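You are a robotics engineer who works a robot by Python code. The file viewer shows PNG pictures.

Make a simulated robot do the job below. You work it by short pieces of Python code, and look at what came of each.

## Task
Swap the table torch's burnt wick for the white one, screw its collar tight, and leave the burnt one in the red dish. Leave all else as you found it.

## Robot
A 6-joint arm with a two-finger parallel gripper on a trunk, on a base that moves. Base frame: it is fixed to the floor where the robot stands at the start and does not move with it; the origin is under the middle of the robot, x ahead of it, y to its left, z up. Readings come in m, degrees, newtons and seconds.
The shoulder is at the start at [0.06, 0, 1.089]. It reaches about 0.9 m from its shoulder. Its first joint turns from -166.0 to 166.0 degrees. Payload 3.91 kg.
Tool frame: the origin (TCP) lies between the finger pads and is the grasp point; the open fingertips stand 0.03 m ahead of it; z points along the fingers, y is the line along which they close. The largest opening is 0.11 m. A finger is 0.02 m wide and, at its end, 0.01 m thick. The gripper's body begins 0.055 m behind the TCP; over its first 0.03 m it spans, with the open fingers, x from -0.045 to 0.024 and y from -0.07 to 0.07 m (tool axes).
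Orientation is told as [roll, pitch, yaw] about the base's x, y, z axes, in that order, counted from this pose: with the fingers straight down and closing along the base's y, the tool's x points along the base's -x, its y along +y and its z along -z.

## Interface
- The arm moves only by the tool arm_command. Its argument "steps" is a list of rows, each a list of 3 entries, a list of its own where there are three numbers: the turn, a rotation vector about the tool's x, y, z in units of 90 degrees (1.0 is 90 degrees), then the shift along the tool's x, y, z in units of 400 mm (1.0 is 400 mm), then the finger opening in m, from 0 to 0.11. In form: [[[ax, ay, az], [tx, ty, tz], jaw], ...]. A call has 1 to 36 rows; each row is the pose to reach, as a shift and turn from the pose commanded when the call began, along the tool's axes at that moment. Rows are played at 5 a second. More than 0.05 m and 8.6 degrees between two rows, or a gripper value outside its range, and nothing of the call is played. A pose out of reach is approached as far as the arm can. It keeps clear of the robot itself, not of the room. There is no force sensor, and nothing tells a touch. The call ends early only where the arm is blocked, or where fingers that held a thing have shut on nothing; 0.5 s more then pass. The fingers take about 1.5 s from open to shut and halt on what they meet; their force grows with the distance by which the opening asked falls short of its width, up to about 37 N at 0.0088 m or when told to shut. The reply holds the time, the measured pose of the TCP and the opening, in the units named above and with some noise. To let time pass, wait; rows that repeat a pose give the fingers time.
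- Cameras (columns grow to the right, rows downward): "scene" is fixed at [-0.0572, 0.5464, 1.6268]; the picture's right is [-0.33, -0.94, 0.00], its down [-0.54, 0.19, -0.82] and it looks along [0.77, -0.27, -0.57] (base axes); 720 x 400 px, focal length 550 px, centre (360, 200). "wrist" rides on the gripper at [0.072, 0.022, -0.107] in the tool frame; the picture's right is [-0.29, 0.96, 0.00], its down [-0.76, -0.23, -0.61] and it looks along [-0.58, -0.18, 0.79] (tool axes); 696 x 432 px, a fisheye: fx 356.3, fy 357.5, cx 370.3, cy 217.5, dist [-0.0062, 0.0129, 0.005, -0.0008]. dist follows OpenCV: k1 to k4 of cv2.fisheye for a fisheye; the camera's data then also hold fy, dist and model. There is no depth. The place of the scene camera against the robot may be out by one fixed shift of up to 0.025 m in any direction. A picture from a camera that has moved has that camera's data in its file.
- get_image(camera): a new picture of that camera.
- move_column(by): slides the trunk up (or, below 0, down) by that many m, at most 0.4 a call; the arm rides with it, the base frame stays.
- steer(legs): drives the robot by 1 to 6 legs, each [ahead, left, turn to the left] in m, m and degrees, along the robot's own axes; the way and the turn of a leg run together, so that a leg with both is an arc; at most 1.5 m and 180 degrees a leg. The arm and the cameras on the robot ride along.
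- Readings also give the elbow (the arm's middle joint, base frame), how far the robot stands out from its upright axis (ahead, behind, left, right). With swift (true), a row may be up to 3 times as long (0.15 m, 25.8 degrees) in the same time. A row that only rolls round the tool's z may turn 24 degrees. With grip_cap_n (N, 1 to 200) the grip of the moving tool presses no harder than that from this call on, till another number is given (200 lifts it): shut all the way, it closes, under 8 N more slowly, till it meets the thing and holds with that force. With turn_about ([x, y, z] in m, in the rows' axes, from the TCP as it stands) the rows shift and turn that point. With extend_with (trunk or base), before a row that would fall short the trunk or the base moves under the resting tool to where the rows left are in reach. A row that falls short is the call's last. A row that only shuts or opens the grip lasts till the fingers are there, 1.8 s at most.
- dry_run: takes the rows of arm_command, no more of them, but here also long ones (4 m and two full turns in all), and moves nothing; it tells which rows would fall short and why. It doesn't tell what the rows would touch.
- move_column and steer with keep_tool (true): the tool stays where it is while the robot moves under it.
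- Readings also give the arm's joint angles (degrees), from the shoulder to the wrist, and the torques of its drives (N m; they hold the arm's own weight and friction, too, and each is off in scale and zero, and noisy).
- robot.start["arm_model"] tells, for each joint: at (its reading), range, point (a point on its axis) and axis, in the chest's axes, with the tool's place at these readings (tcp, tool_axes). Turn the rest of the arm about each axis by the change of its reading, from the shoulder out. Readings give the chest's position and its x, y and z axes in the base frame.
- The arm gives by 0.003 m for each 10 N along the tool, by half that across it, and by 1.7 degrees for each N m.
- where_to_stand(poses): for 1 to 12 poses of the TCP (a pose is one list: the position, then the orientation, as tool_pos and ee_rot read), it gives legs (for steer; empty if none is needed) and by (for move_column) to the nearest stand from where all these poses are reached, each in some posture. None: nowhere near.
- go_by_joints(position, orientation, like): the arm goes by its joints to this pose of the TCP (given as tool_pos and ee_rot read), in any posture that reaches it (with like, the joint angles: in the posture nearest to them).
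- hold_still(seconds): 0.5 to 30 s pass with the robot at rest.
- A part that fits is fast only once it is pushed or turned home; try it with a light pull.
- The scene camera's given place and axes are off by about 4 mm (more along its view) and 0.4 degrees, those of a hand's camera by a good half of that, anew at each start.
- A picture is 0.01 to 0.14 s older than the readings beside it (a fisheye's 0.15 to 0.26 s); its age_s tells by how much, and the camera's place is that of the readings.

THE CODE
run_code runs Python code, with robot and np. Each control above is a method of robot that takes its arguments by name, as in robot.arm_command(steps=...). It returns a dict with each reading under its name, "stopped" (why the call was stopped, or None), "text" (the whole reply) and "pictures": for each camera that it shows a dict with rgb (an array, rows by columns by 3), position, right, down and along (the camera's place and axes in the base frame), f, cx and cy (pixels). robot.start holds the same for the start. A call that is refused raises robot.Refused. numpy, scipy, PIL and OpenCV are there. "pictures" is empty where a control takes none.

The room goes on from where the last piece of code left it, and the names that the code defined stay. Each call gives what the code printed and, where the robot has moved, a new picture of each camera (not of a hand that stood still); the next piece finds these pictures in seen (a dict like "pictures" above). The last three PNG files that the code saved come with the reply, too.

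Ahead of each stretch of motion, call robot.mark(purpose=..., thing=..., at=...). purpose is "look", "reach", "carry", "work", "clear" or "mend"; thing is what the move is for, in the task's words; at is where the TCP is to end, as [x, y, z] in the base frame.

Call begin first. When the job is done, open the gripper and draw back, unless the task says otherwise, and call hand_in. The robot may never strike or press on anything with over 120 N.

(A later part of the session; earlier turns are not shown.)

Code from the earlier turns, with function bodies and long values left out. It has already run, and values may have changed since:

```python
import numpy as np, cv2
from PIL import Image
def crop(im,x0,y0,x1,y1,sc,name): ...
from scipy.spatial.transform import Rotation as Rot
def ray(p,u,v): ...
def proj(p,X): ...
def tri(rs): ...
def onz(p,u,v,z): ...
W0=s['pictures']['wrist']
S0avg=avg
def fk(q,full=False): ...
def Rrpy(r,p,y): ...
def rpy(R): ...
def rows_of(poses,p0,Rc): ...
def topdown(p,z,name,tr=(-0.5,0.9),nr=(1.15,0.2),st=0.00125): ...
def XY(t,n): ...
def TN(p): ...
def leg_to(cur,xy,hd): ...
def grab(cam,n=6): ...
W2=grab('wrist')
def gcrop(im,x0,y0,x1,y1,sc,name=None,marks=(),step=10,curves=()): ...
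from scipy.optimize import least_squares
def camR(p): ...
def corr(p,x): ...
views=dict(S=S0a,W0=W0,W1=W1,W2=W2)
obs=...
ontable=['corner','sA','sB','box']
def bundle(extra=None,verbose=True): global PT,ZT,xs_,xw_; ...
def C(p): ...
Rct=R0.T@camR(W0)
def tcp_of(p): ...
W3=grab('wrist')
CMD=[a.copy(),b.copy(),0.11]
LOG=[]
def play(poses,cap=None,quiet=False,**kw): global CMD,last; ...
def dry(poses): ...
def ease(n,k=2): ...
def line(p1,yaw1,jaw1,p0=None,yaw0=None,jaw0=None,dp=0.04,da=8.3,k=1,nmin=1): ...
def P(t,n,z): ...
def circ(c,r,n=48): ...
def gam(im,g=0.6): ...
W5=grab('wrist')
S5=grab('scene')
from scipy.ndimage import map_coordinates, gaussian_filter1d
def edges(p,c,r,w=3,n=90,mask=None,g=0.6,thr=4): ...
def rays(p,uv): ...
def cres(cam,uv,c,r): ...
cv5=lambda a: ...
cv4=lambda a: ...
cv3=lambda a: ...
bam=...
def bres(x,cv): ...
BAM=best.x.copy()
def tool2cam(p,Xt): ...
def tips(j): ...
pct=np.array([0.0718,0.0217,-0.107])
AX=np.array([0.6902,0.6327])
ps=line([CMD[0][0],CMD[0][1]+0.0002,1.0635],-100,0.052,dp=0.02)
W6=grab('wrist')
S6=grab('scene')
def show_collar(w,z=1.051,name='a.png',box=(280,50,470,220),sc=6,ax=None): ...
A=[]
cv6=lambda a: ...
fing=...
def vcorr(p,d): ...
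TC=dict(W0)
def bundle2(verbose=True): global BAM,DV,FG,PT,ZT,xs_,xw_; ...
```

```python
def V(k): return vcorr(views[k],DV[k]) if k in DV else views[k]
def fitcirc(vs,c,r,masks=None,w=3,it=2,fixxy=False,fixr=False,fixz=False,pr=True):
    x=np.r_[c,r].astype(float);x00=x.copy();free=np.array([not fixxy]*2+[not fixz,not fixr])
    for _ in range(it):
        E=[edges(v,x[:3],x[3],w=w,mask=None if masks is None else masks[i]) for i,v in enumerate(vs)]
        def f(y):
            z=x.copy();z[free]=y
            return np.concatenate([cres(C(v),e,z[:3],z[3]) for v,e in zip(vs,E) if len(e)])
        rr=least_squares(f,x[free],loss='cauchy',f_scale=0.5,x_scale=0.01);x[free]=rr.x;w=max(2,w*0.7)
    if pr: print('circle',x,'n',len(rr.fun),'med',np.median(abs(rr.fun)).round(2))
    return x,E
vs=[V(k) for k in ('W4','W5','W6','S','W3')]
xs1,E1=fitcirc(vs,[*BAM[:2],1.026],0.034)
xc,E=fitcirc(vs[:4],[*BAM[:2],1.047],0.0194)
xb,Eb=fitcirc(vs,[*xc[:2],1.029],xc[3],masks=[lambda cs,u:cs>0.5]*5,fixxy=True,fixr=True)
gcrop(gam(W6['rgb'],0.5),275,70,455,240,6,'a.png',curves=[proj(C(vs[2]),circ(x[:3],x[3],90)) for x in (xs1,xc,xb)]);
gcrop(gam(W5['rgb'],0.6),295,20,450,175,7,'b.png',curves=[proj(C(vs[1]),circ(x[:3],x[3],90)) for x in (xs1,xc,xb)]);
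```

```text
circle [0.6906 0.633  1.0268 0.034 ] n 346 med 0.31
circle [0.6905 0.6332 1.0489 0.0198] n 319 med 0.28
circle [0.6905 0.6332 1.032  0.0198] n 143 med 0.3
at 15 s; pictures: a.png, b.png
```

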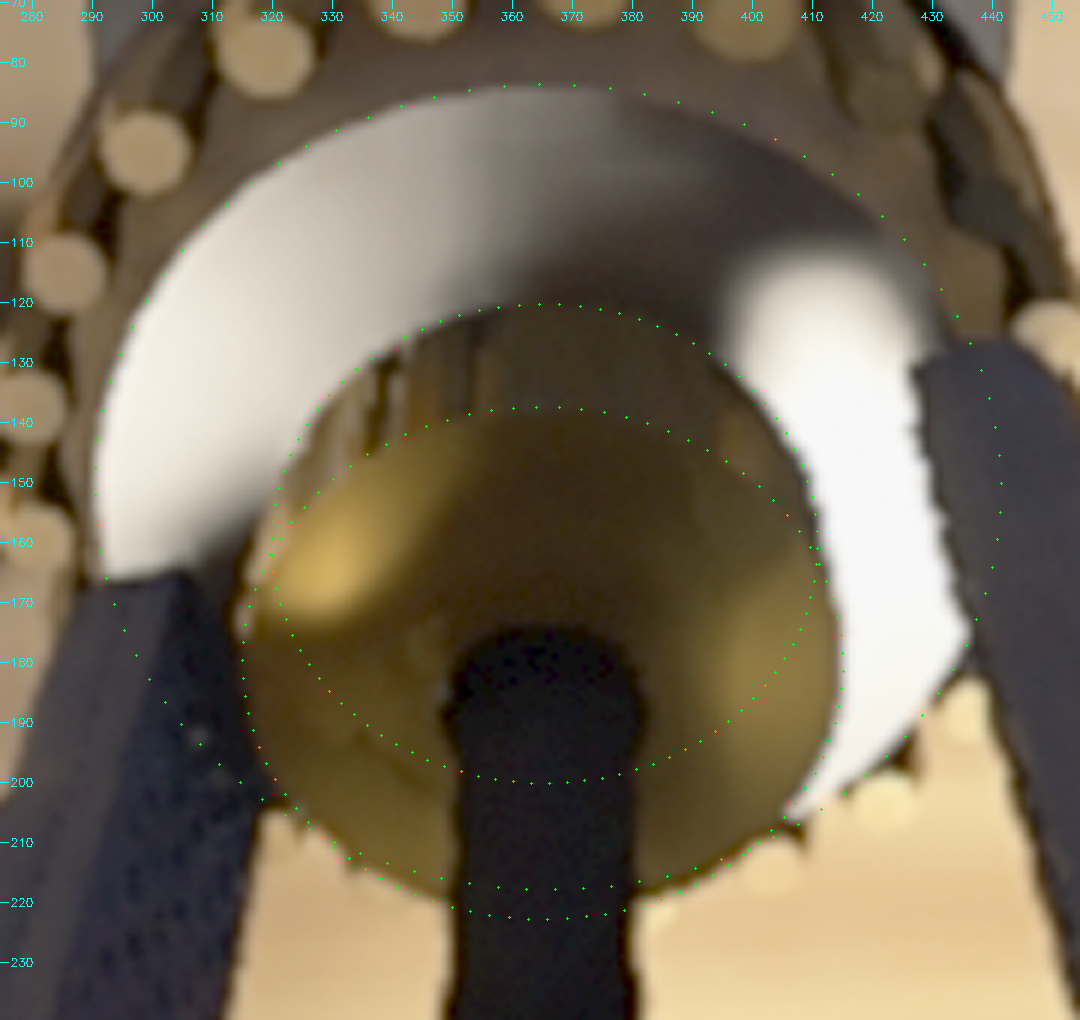

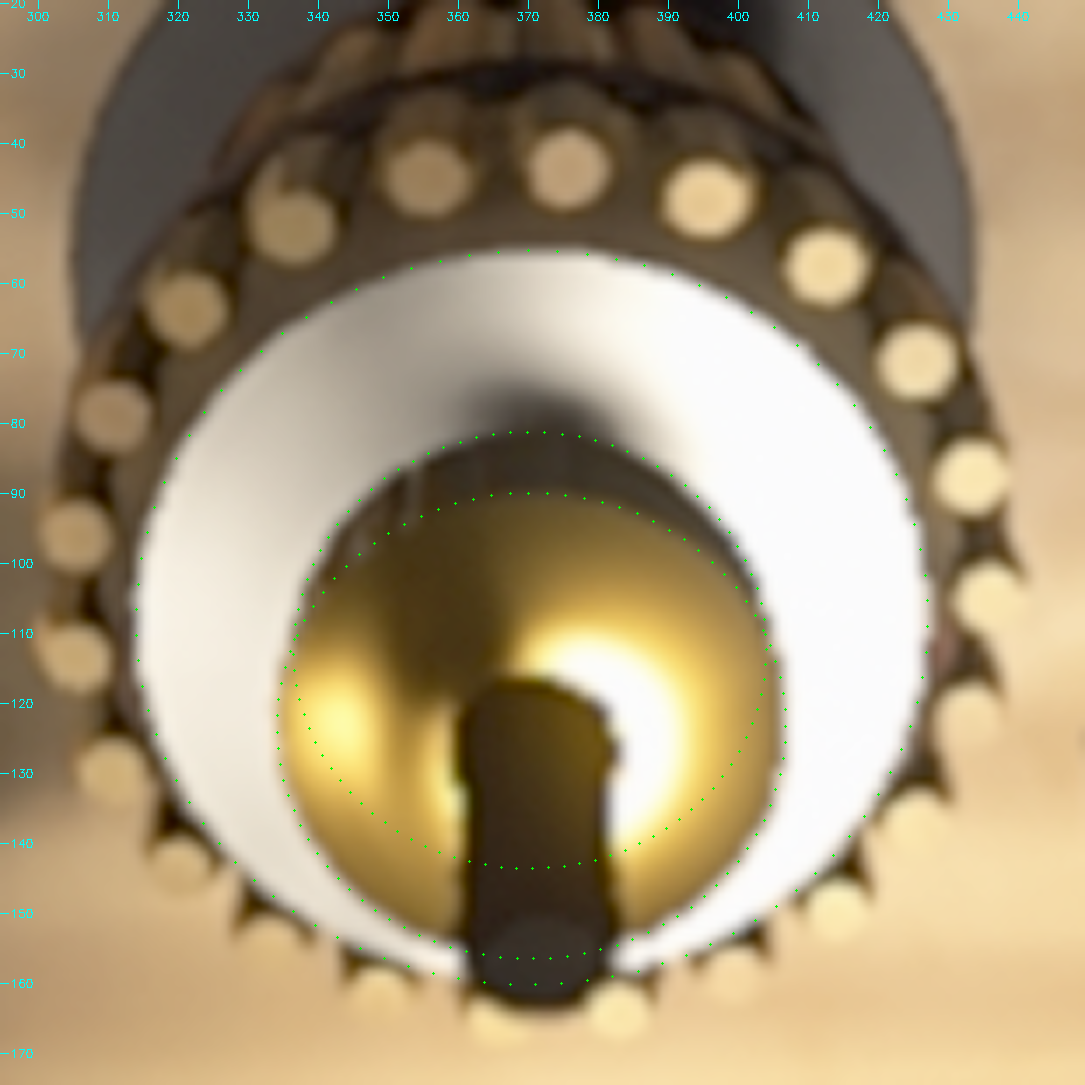

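```python
AX=np.array([0.6906,0.6331]);RC=0.0198;ZC=1.0489;ZS=1.0268
p=CMD[0]+[-0.0013,0.0007,0]
play([(p,CMD[1],0.047),(p,CMD[1],0.047),(p,CMD[1],0.0)])
W7=grab('wrist');S7=grab('scene')
def intool(w,X):
    a,R=tcp_of(w);return (np.array(X)-a)@R
def measure(w,zc,name='a.png',axc=None):
    a,R=tcp_of(w)
    s_,_=fitcirc([w],[*AX,ZS],0.034,masks=[lambda cs,u:cs>0.1 and u[0]<425],w=7,it=4,fixr=True,pr=False)
    c_,E=fitcirc([w],[*(a[:2] if axc is None else axc),zc],RC,w=5,it=4,fixr=True,pr=False,masks=[lambda cs,u:not(cs<0 and 350<u[0]<392)])
    print('shoulder',s_[:3],'in tool mm',(intool(w,s_[:3])*1000).round(1),'| collar',c_[:3],'in tool',(intool(w,c_[:3])*1000).round(1),'rel',((c_-s_)[:3]*1000).round(1))
    an=BAM[4]+np.arange(22)*2*np.pi/22;X=np.c_[s_[0]+BAM[3]*np.cos(an),s_[1]+BAM[3]*np.sin(an),np.full(22,BAM[2]+s_[2]-ZS)]
    gcrop(gam(w['rgb'],0.55),270,45,470,275,5,name,curves=[proj(C(w),circ(x[:3],x[3],70)) for x in (s_,c_)],marks=proj(C(w),X))
    return s_,c_
measure(W7,ZC);
```

```text
t 16.4 stopped None tcp [0.6909 0.6331 1.0642] err mm [ 0.7 -1.2  0.7] rpy [  0.2   -0.27 -99.83] roterr [-0.3  -0.15  0.17] jaw 0.0399
  read [0.691, 0.634, 1.0639] q [7.5, 56.8, 0.0, 44.4, -0.2, 78.9, 160.3] tau [-0.3, -18.4, 0.09, -6.51, 0.12, -0.17, 0.15] trunk [-0.579, 0.011]
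shoulder [0.6901 0.6327 1.0253] in tool mm [-0.4 -0.9 38.9] | collar [0.6906 0.6333 1.0491] in tool [ 0.3 -0.4 15.1] rel [ 0.5  0.7 23.8]
at 16 s; pictures: scene, wrist, a.png
```

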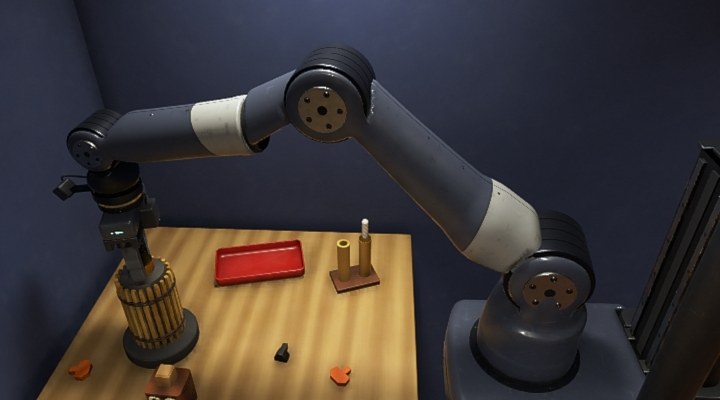

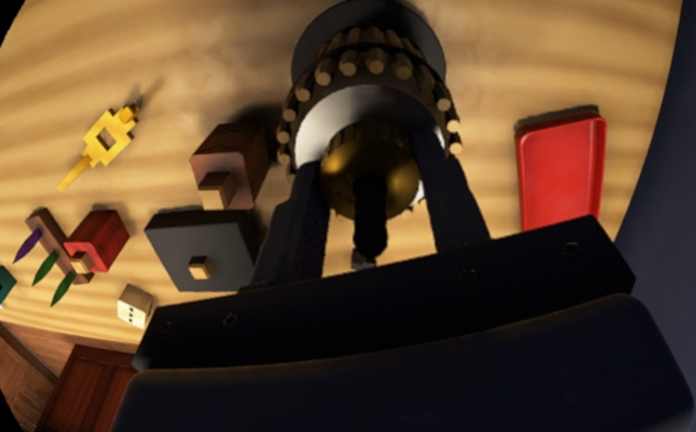

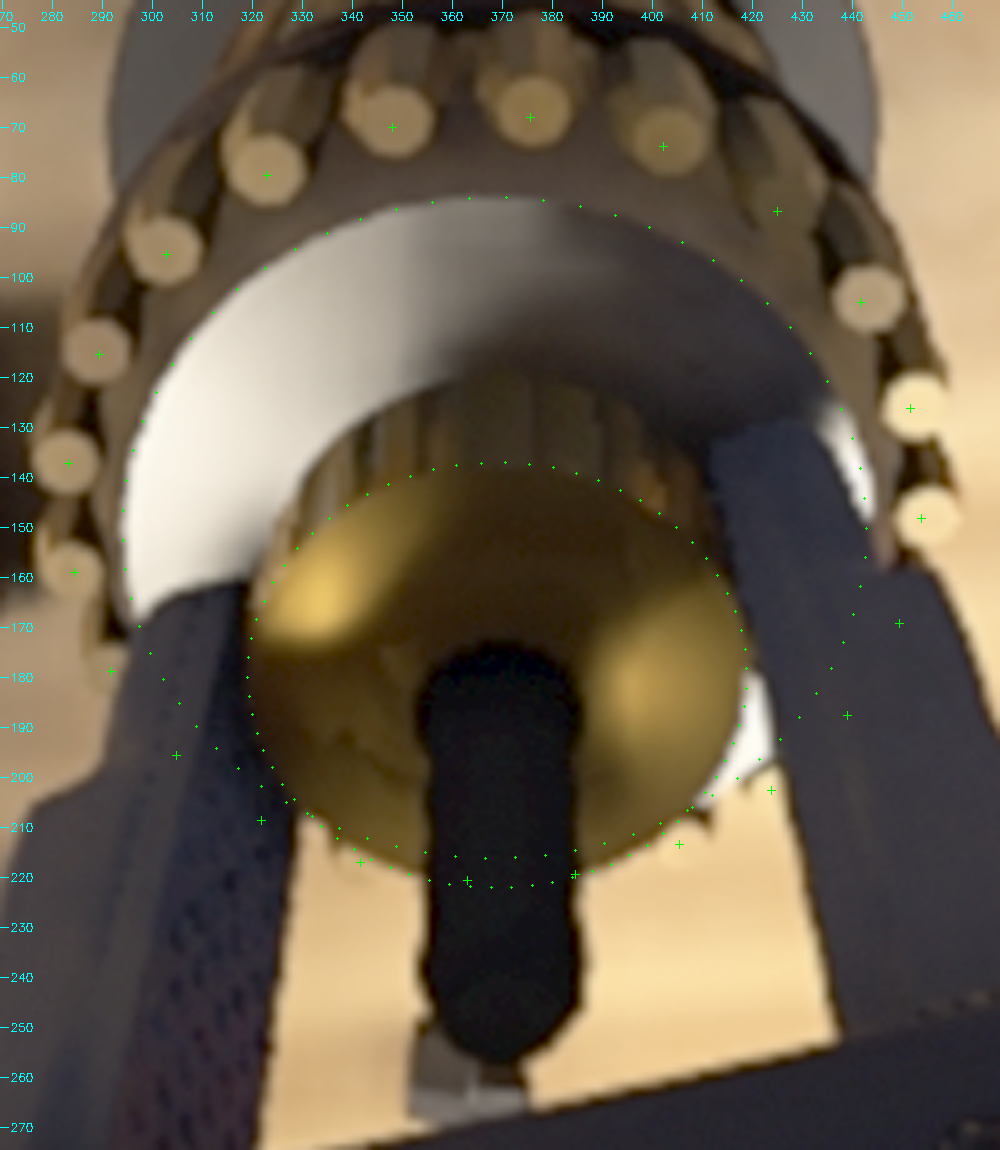

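```python
robot.mark(purpose="work",thing="collar",at=[0.6906,0.6331,1.067])
ps=line(CMD[0]+[0,0,0.0004],-43,0.0,da=8.4)
play(ps);YAW=-43
W8=grab('wrist');S8=grab('scene')
measure(W8,ZC+0.0004);
Image.fromarray(np.hstack([gcrop(x['rgb'],105,230,210,375,6) for x in (S7,S8)])).save('b.png')
```

```text
t 18.5 stopped None tcp [0.691  0.6331 1.0639] err mm [ 0.8 -1.2  0. ] rpy [  0.08  -0.27 -43.12] roterr [-0.12 -0.26 -0.12] jaw 0.0399
  read [0.6914, 0.6345, 1.0644] q [7.4, 56.7, 0.0, 44.5, -0.2, 78.7, 103.5] tau [-2.84, -20.05, 0.11, -6.17, 1.04, 0.08, 0.13] trunk [-0.579, 0.011]
shoulder [0.6911 0.6321 1.0242] in tool mm [-0.6 -0.8 39.8] | collar [0.6906 0.6331 1.049 ] in tool [ 0.4 -0.4 14.9] rel [-0.6  1.  24.9]
at 18 s; pictures: scene, wrist, a.png, b.png
```

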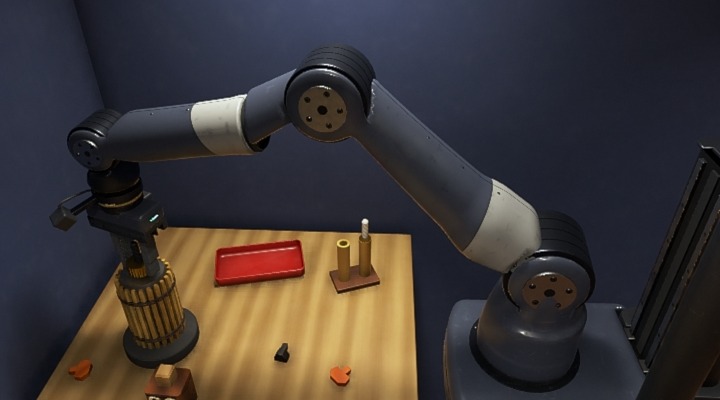

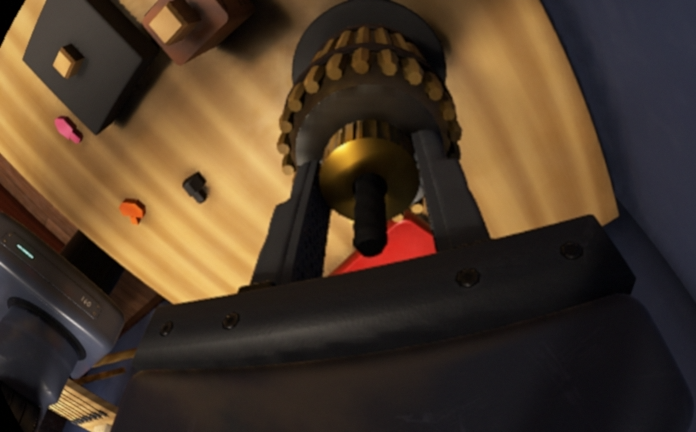

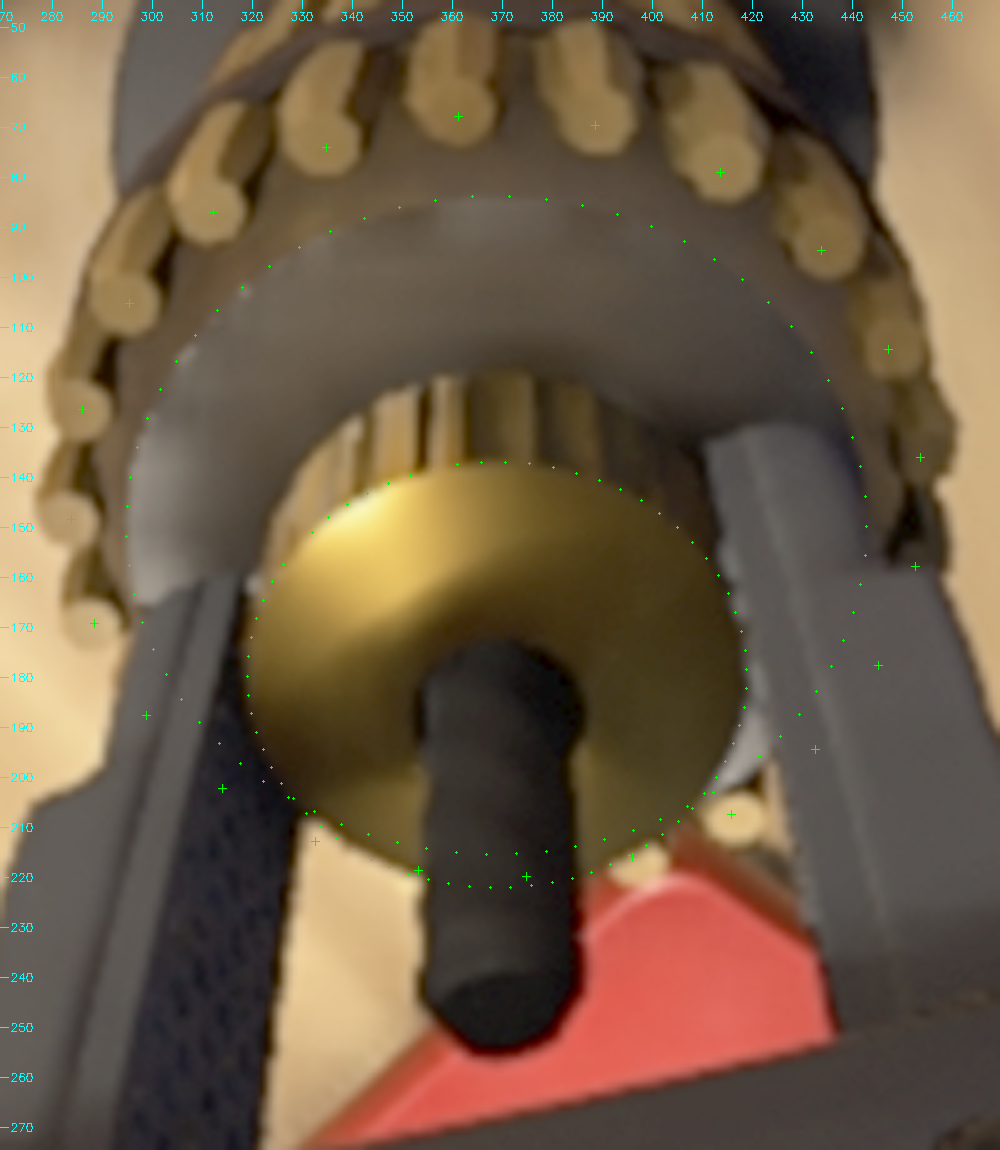

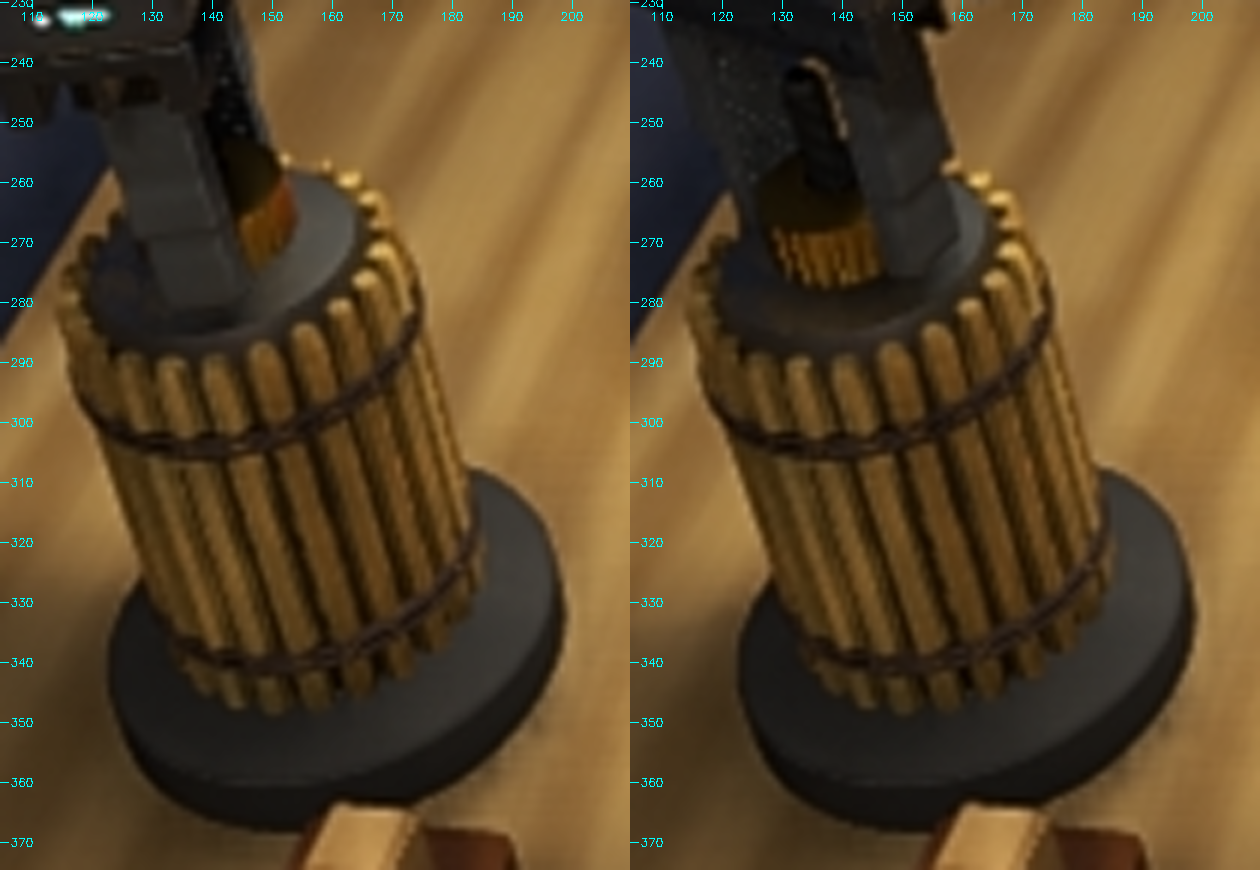

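```python
def wicktop_v(w,u0=364,u1=374,v0=225,v1=266):
    im=w['rgb'][v0:v1,u0:u1].astype(float).mean((1,2));g=np.diff(im);i=np.argmax(g);k=slice(max(i-2,0),i+3)
    return v0+0.5+(np.arange(len(g))[k]*g[k].clip(0)).sum()/g[k].clip(0).sum()
print([wicktop_v(w) for w in (W6,W7,W8)])
base=CMD[0]+[0.0006,-0.00035,0]
try:
    ps=line(base+[0,0,0.003],225,0.0,da=20);play(ps)
except robot.Refused as e:
    print('refused',e);ps=line(base+[0,0,0.003],225,0.0,p0=base,da=8.5);play(ps)
YAW=225
W9=grab('wrist');S9=grab('scene')
measure(W9,ZC+0.0035);print(wicktop_v(W9))
Image.fromarray(np.hstack([gcrop(x['rgb'],105,230,210,375,6) for x in (S7,S9)])).save('b.png')
```

```text
[np.float64(262.835264301231), np.float64(262.5331785003318), np.float64(256.3989090909091)]
t 21.8 stopped None tcp [0.6897 0.6332 1.0658] err mm [-1.2 -0.8 -1.1] rpy [   0.02   -0.01 -134.95] roterr [-0.02 -0.    0.05] jaw 0.0399
  read [0.689, 0.635, 1.065] q [7.5, 56.5, 0.0, 44.5, 0.0, 79.0, -164.6] tau [1.06, -23.35, 0.02, -8.23, -0.64, -0.15, 0.04] trunk [-0.579, 0.011]
shoulder [0.6896 0.6334 1.0281] in tool mm [ 0.1 -0.2 37.7] | collar [0.6891 0.6332 1.05  ] in tool [-0.4 -0.5 15.8] rel [-0.5 -0.2 21.9]
254.3404255319149
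at 22 s; pictures: scene, wrist, a.png, b.png
```

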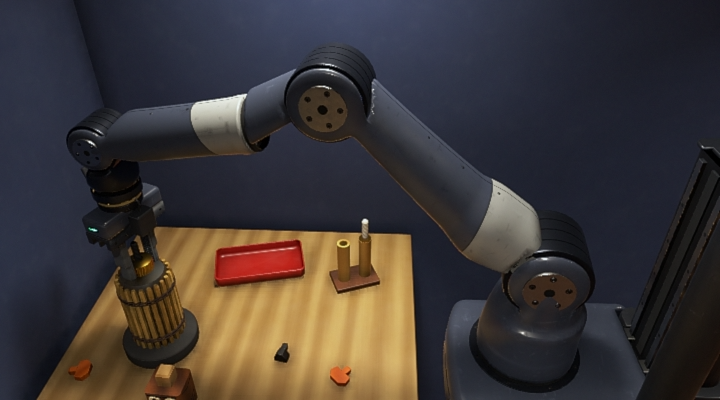

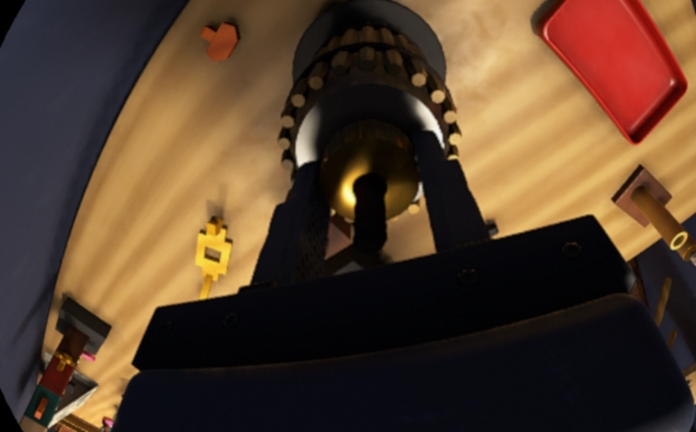

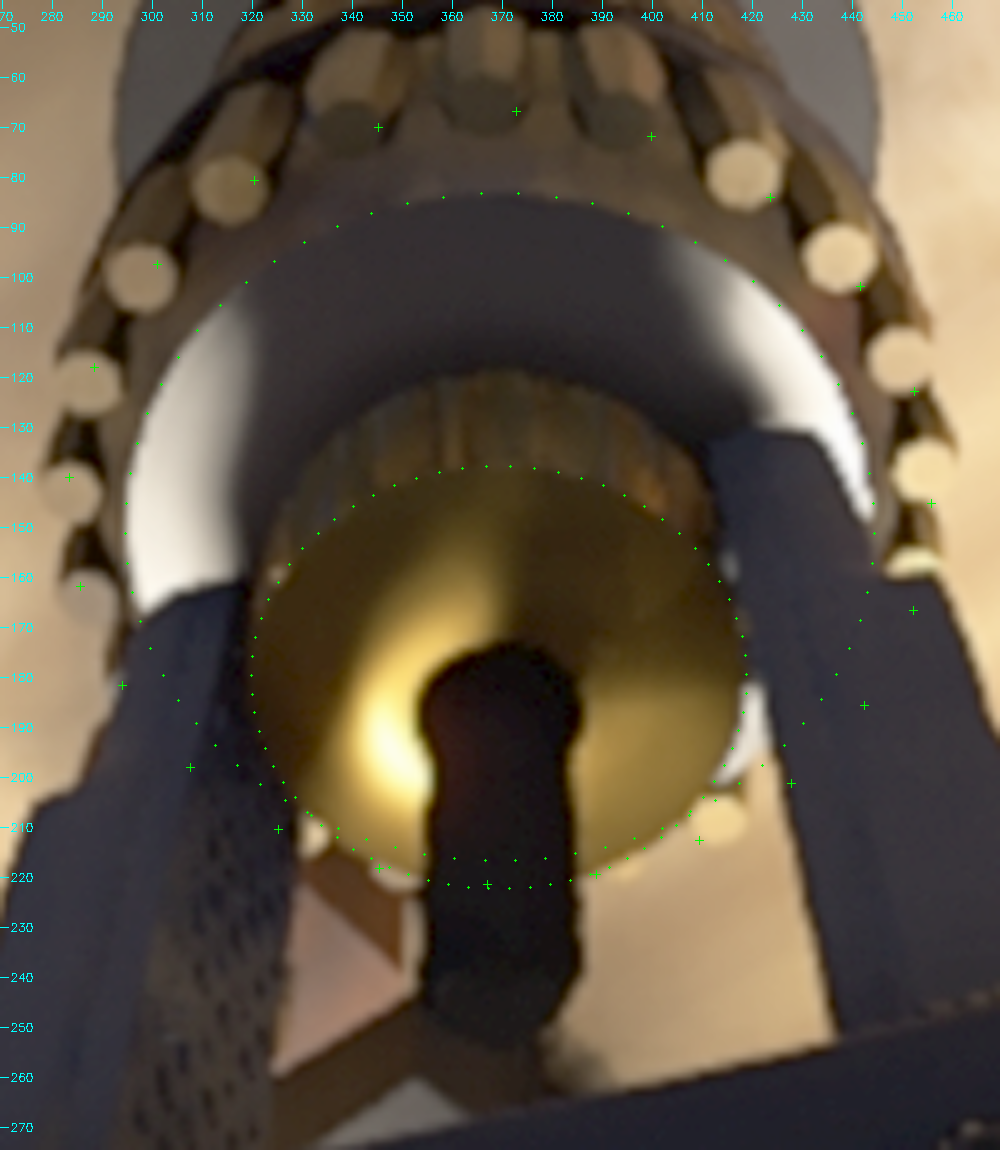

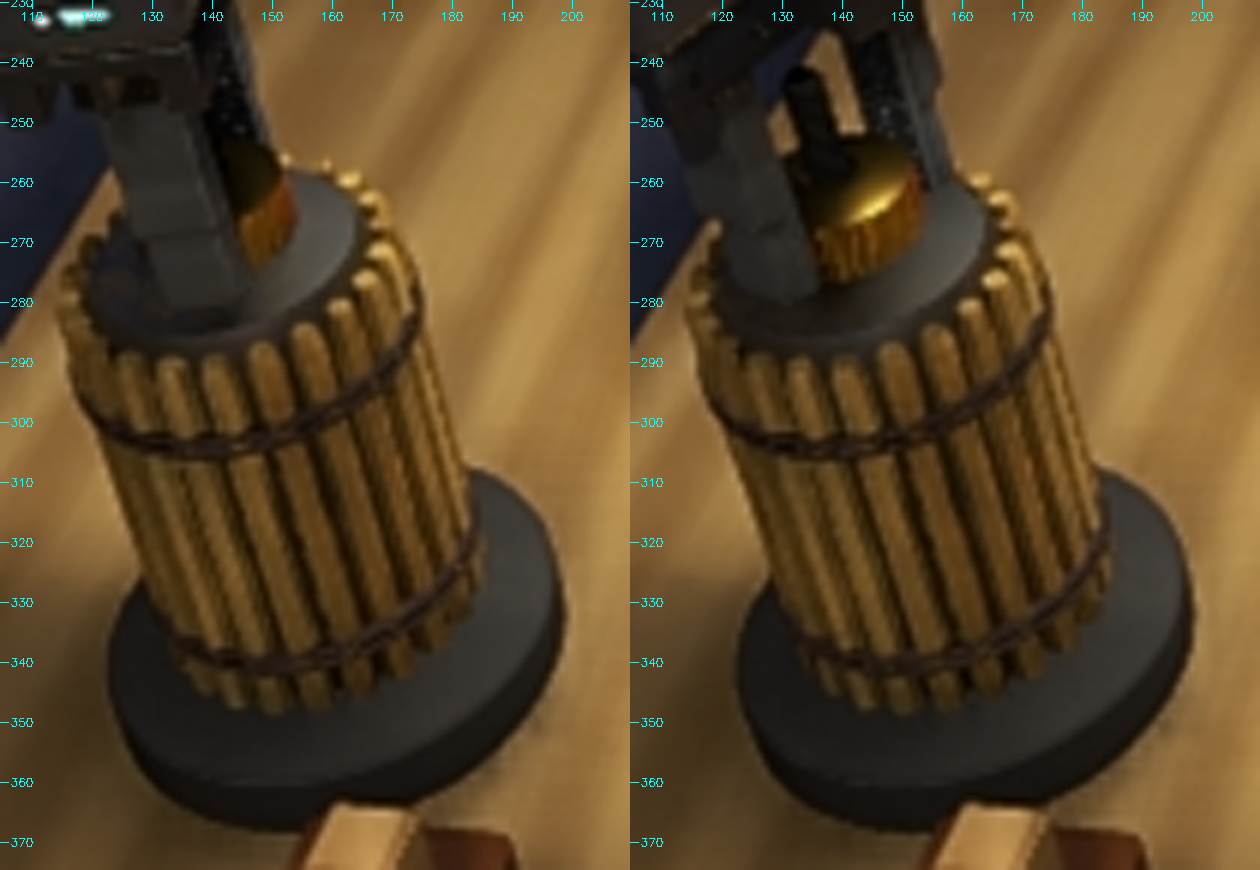

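```python
gcrop(W9['rgb'],596,150,696,280,6,'a.png',marks=proj(C(W9),[PT['tube'],PT['sA'],PT['sC']]))
def shift(a,b,x0,y0,x1,y1):
    def pre(im):
        g=np.log(cv2.cvtColor(im,cv2.COLOR_RGB2GRAY).astype(np.float32)+10);return cv2.GaussianBlur(g,(0,0),0.8)-cv2.GaussianBlur(g,(0,0),3)
    A,B=pre(a),pre(b);yy,xx=np.mgrid[y0:y1,x0:x1]
    t=A[y0:y1,x0:x1].ravel();t=(t-t.mean())/t.std()
    def f(d):
        v=map_coordinates(B,[yy.ravel()+d[1],xx.ravel()+d[0]],order=3,output=float);return (v-v.mean())/v.std()-t
    return least_squares(f,[0.01,0.01],diff_step=None,x_scale=1).x.round(2)
for nm,x in (('S5',S5),('S7',S7),('S8',S8),('S9',S9)):
    print(nm,'bamboo',shift(S0avg,x['rgb'],135,310,170,332),'tips',shift(S0avg,x['rgb'],125,284,165,300),'base',shift(S0avg,x['rgb'],180,330,205,362))
```

```text
S5 bamboo [-0.06 -0.01] tips [-0.16  0.23] base [-0.02  0.  ]
S7 bamboo [-0.11 -0.02] tips [-0.15  0.62] base [-0.02 -0.01]
S8 bamboo [-0.21 -0.25] tips [-0.23  0.55] base [-0.03 -0.  ]
S9 bamboo [-0.15 -0.12] tips [-0.09  0.85] base [-0.14  0.1 ]
at 22 s; pictures: a.png
```

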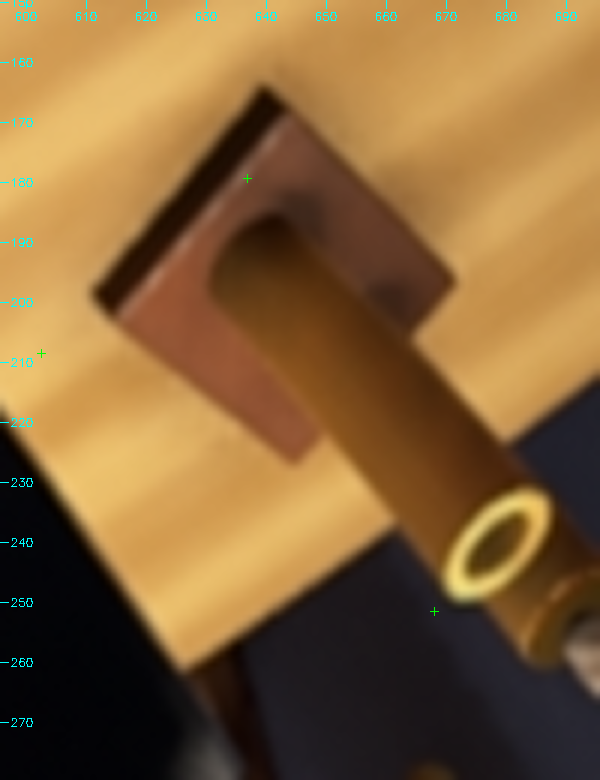

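```python
import time
W9b=grab('wrist');print(W9['age_s'],W9b['age_s'],tcp_of(W9b)[0],rpy(tcp_of(W9b)[1]))
a1=gcrop(W9b['rgb'],596,150,696,280,6,marks=proj(C(W9b),[PT['tube'],PT['sA'],PT['sC']]))
time.sleep(0.35)
W9c=grab('wrist');print(W9c['age_s'],tcp_of(W9c)[0],rpy(tcp_of(W9c)[1]))
a2=gcrop(W9c['rgb'],596,150,696,280,6,marks=proj(C(W9c),[PT['tube'],PT['sA'],PT['sC']]))
Image.fromarray(np.hstack([a1,a2])).save('b.png')
measure(W9c,ZC+0.002);
```

```text
0.183 0.183 [0.6897 0.6332 1.0658] [   0.0154   -0.014  -134.9532]
0.183 [0.6897 0.6332 1.0658] [   0.0154   -0.014  -134.9532]
shoulder [0.6896 0.6334 1.0281] in tool mm [ 0.1 -0.2 37.7] | collar [0.689  0.6332 1.05  ] in tool [-0.5 -0.5 15.9] rel [-0.6 -0.2 21.8]
at 22 s; pictures: b.png, a.png
```

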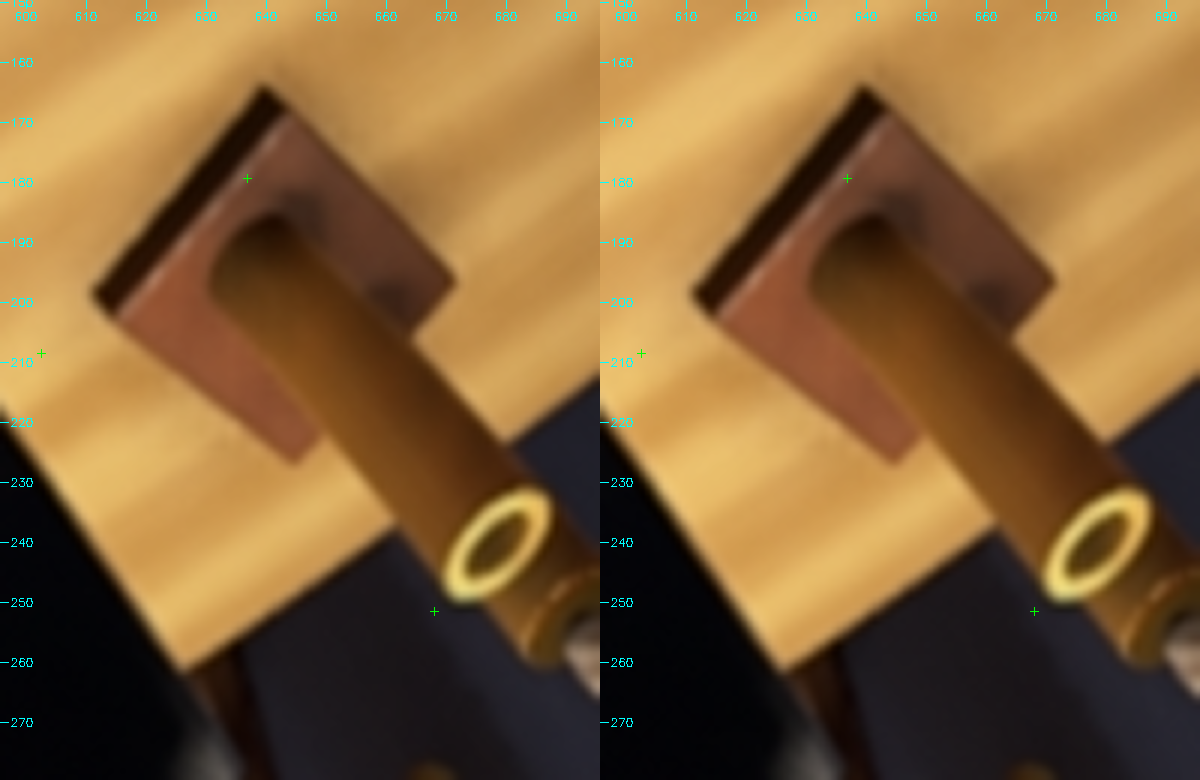

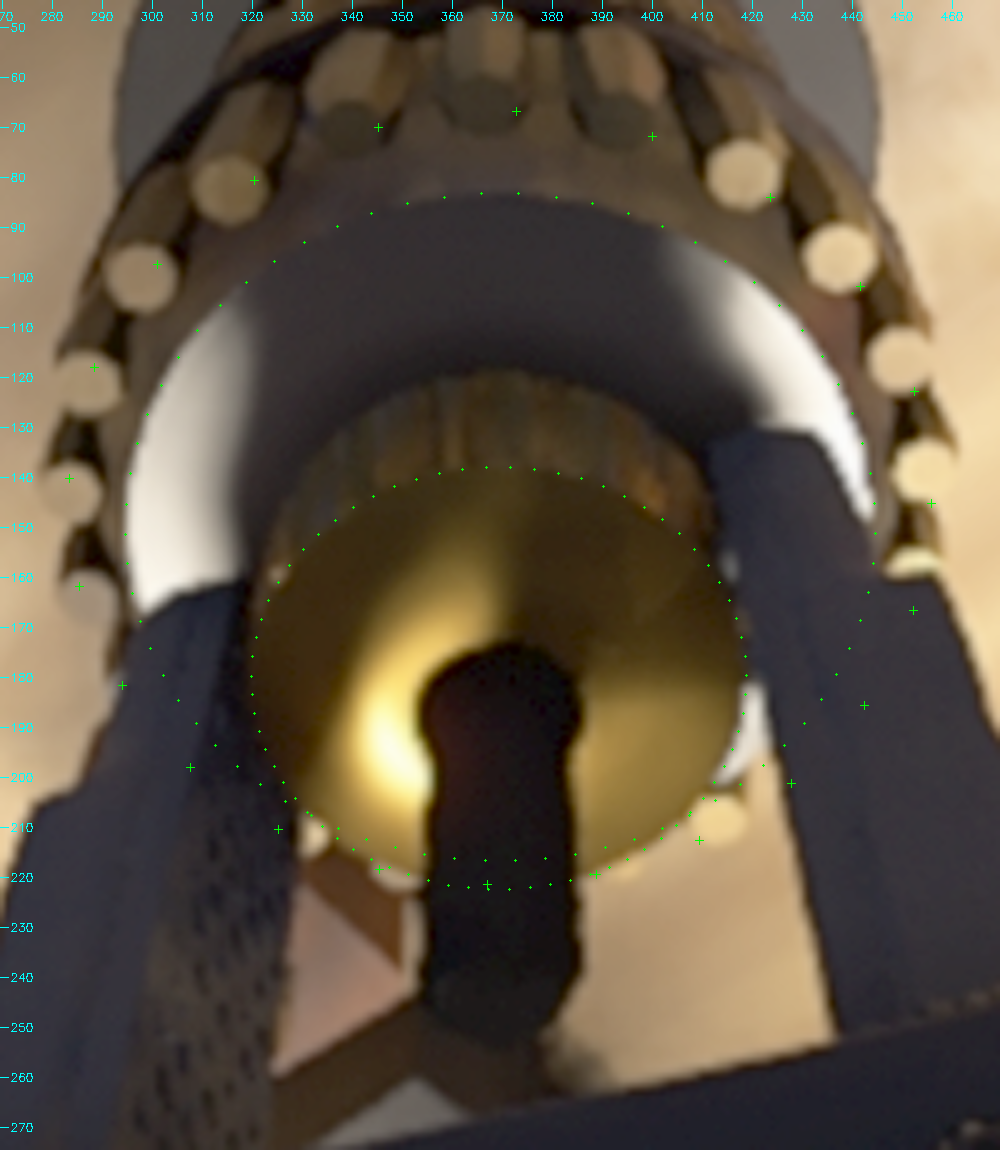

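```python
robot.mark(purpose="work",thing="collar",at=[0.6906,0.6331,1.068])
pc=np.array([0.6908,0.6341,1.0652])
R=CMD[1]
ps=[(pc,R,0.052),(pc,R,0.052)]+line(pc,-100,0.052,p0=pc,jaw0=0.052,da=23.5)+[(pc,Rrpy(0,0,-100),0.052),(pc,Rrpy(0,0,-100),0.0)]
print(len(ps));play(ps);YAW=-100
W10=grab('wrist');measure(W10,ZC+0.002,'b.png')
ps=line(pc+[0,0,0.0022],60,0.0,da=20);ps.append(ps[-1]);play(ps);YAW=60
W11=grab('wrist');measure(W11,ZC+0.003);print(wicktop_v(W11))
```

```text
19
t 26.6 stopped None tcp [0.6916 0.6327 1.0657] err mm [ 0.8 -1.4  0.5] rpy [  -0.01   -0.2  -100.17] roterr [-0.19  0.04 -0.17] jaw 0.0399
  read [0.6899, 0.6334, 1.0671] q [7.5, 56.7, 0.0, 44.1, 0.1, 79.3, 160.5] tau [-0.69, -20.07, -0.31, -7.16, 0.2, -0.03, 0.09] trunk [-0.579, 0.011]
shoulder [0.6906 0.6321 1.0241] in tool mm [-0.7 -0.9 41.7] | collar [0.6911 0.6327 1.05  ] in tool [-0.  -0.5 15.8] rel [ 0.5  0.6 25.9]
t 29.1 stopped None tcp [0.6903 0.6347 1.0673] err mm [-0.5  0.6 -0.1] rpy [-0.05 -0.34 60.43] roterr [ 0.28 -0.21  0.43] jaw 0.0399
  read [0.689, 0.6352, 1.0663] q [7.4, 56.3, 0.0, 44.6, 0.0, 78.7, 0.2] tau [1.07, -19.74, 0.01, -5.78, -0.32, 0.6, 0.03] trunk [-0.579, 0.011]
shoulder [0.6911 0.635  1.0252] in tool mm [-0.4 -0.5 42. ] | collar [0.6903 0.6342 1.0522] in tool [ 0.5 -0.2 15. ] rel [-0.8 -0.8 27. ]
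250.71090387374463
at 29 s; pictures: scene, wrist, b.png, a.png
```

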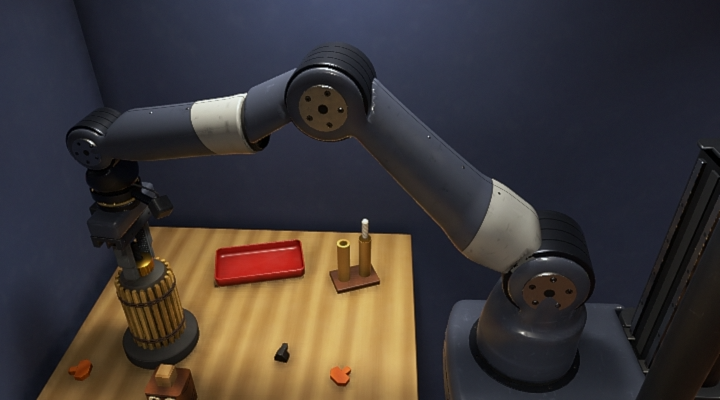

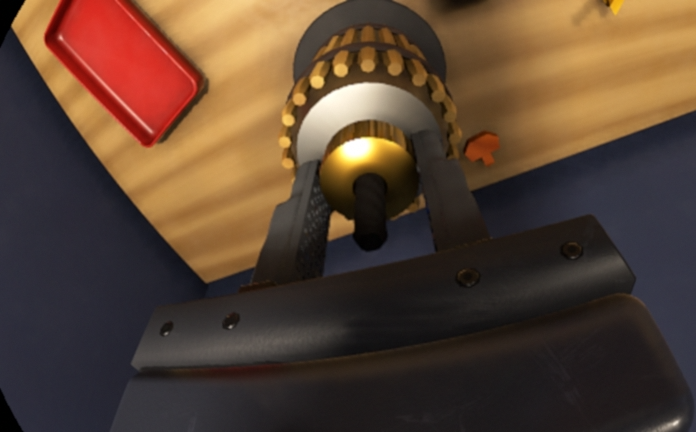

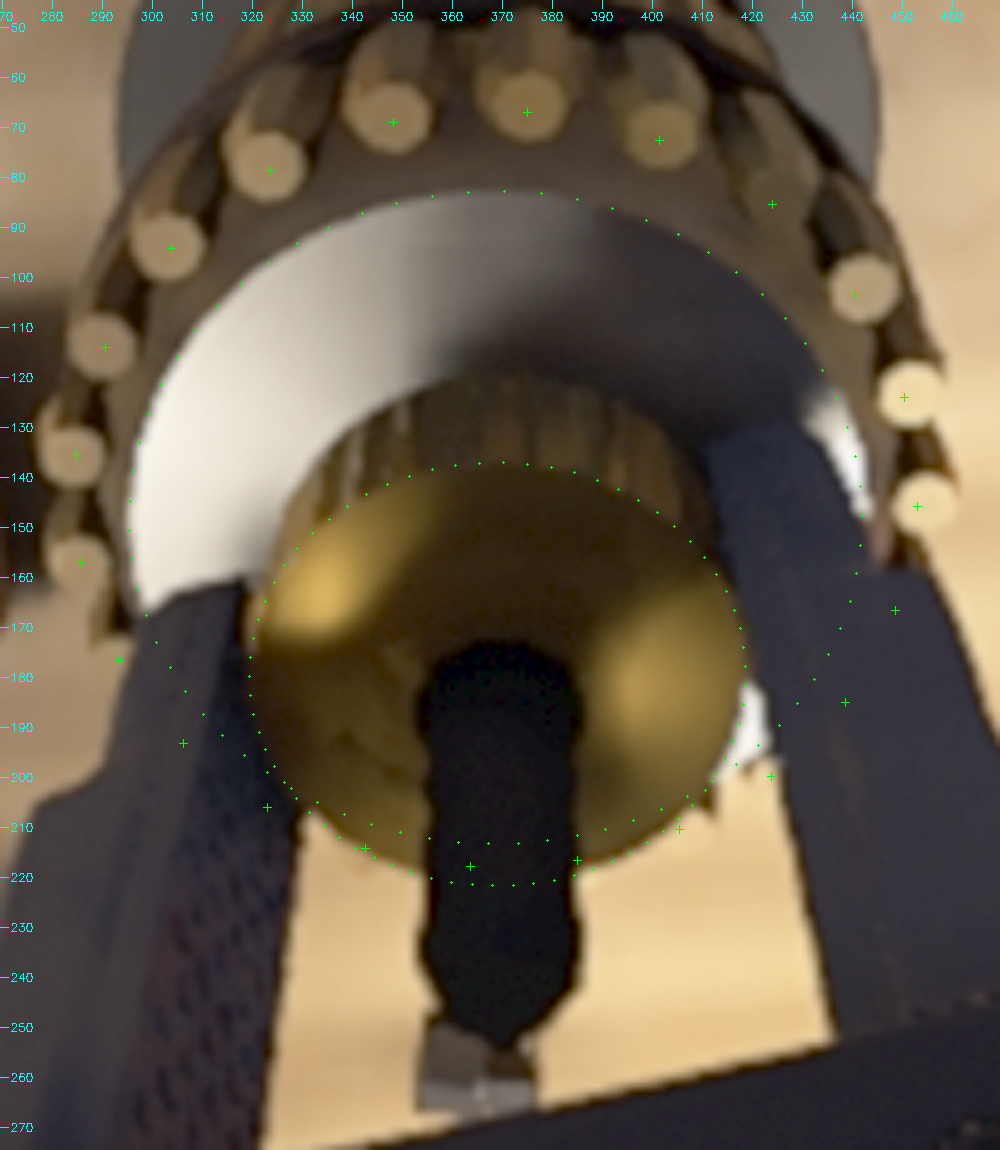

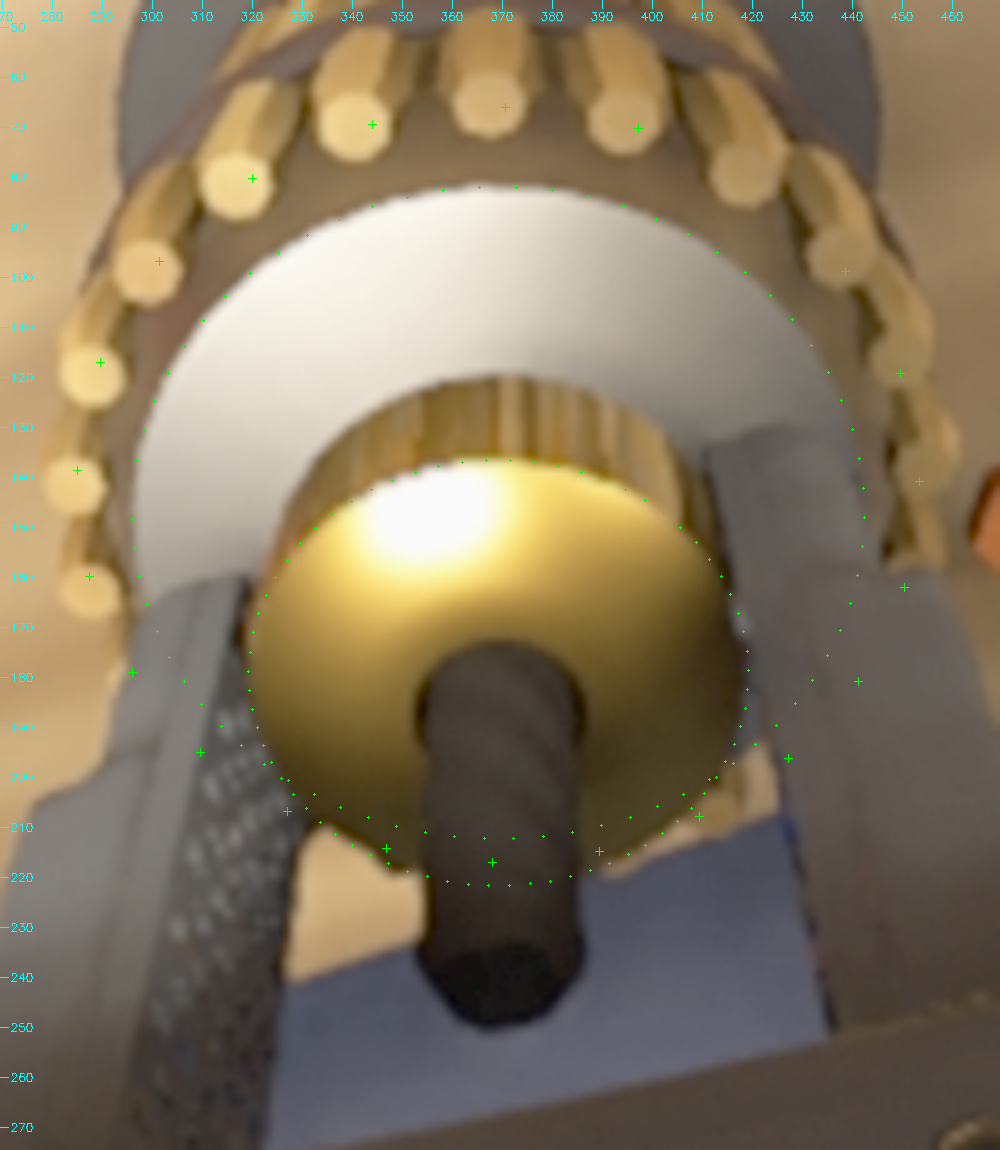

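```python
S11=grab('scene')
print('bamboo',shift(S0avg,S11['rgb'],135,310,170,332),'base',shift(S0avg,S11['rgb'],180,330,205,362))
p=CMD[0]+[0,0,0.0025]
play([(p,CMD[1],0.0)]*2)
W12=grab('wrist');measure(W12,ZC+0.005);print(wicktop_v(W12))
```

```text
bamboo [ 0.03 -1.79] base [0.04 0.62]
t 29.5 stopped None tcp [0.6905 0.6347 1.0672] err mm [-0.3  0.6 -2.7] rpy [-0.02 -0.27 60.45] roterr [ 0.22 -0.15  0.45] jaw 0.0399
  read [0.6891, 0.6353, 1.0663] q [7.4, 56.3, 0.0, 44.6, 0.0, 78.8, 0.1] tau [0.67, -22.68, -0.03, -7.11, -0.39, 0.38, 0.04] trunk [-0.579, 0.011]
shoulder [0.6913 0.635  1.025 ] in tool mm [-0.5 -0.6 42.3] | collar [0.6905 0.6342 1.0522] in tool [ 0.5 -0.3 15.1] rel [-0.8 -0.8 27.2]
250.71443298969072
at 30 s; pictures: scene, wrist, a.png
```

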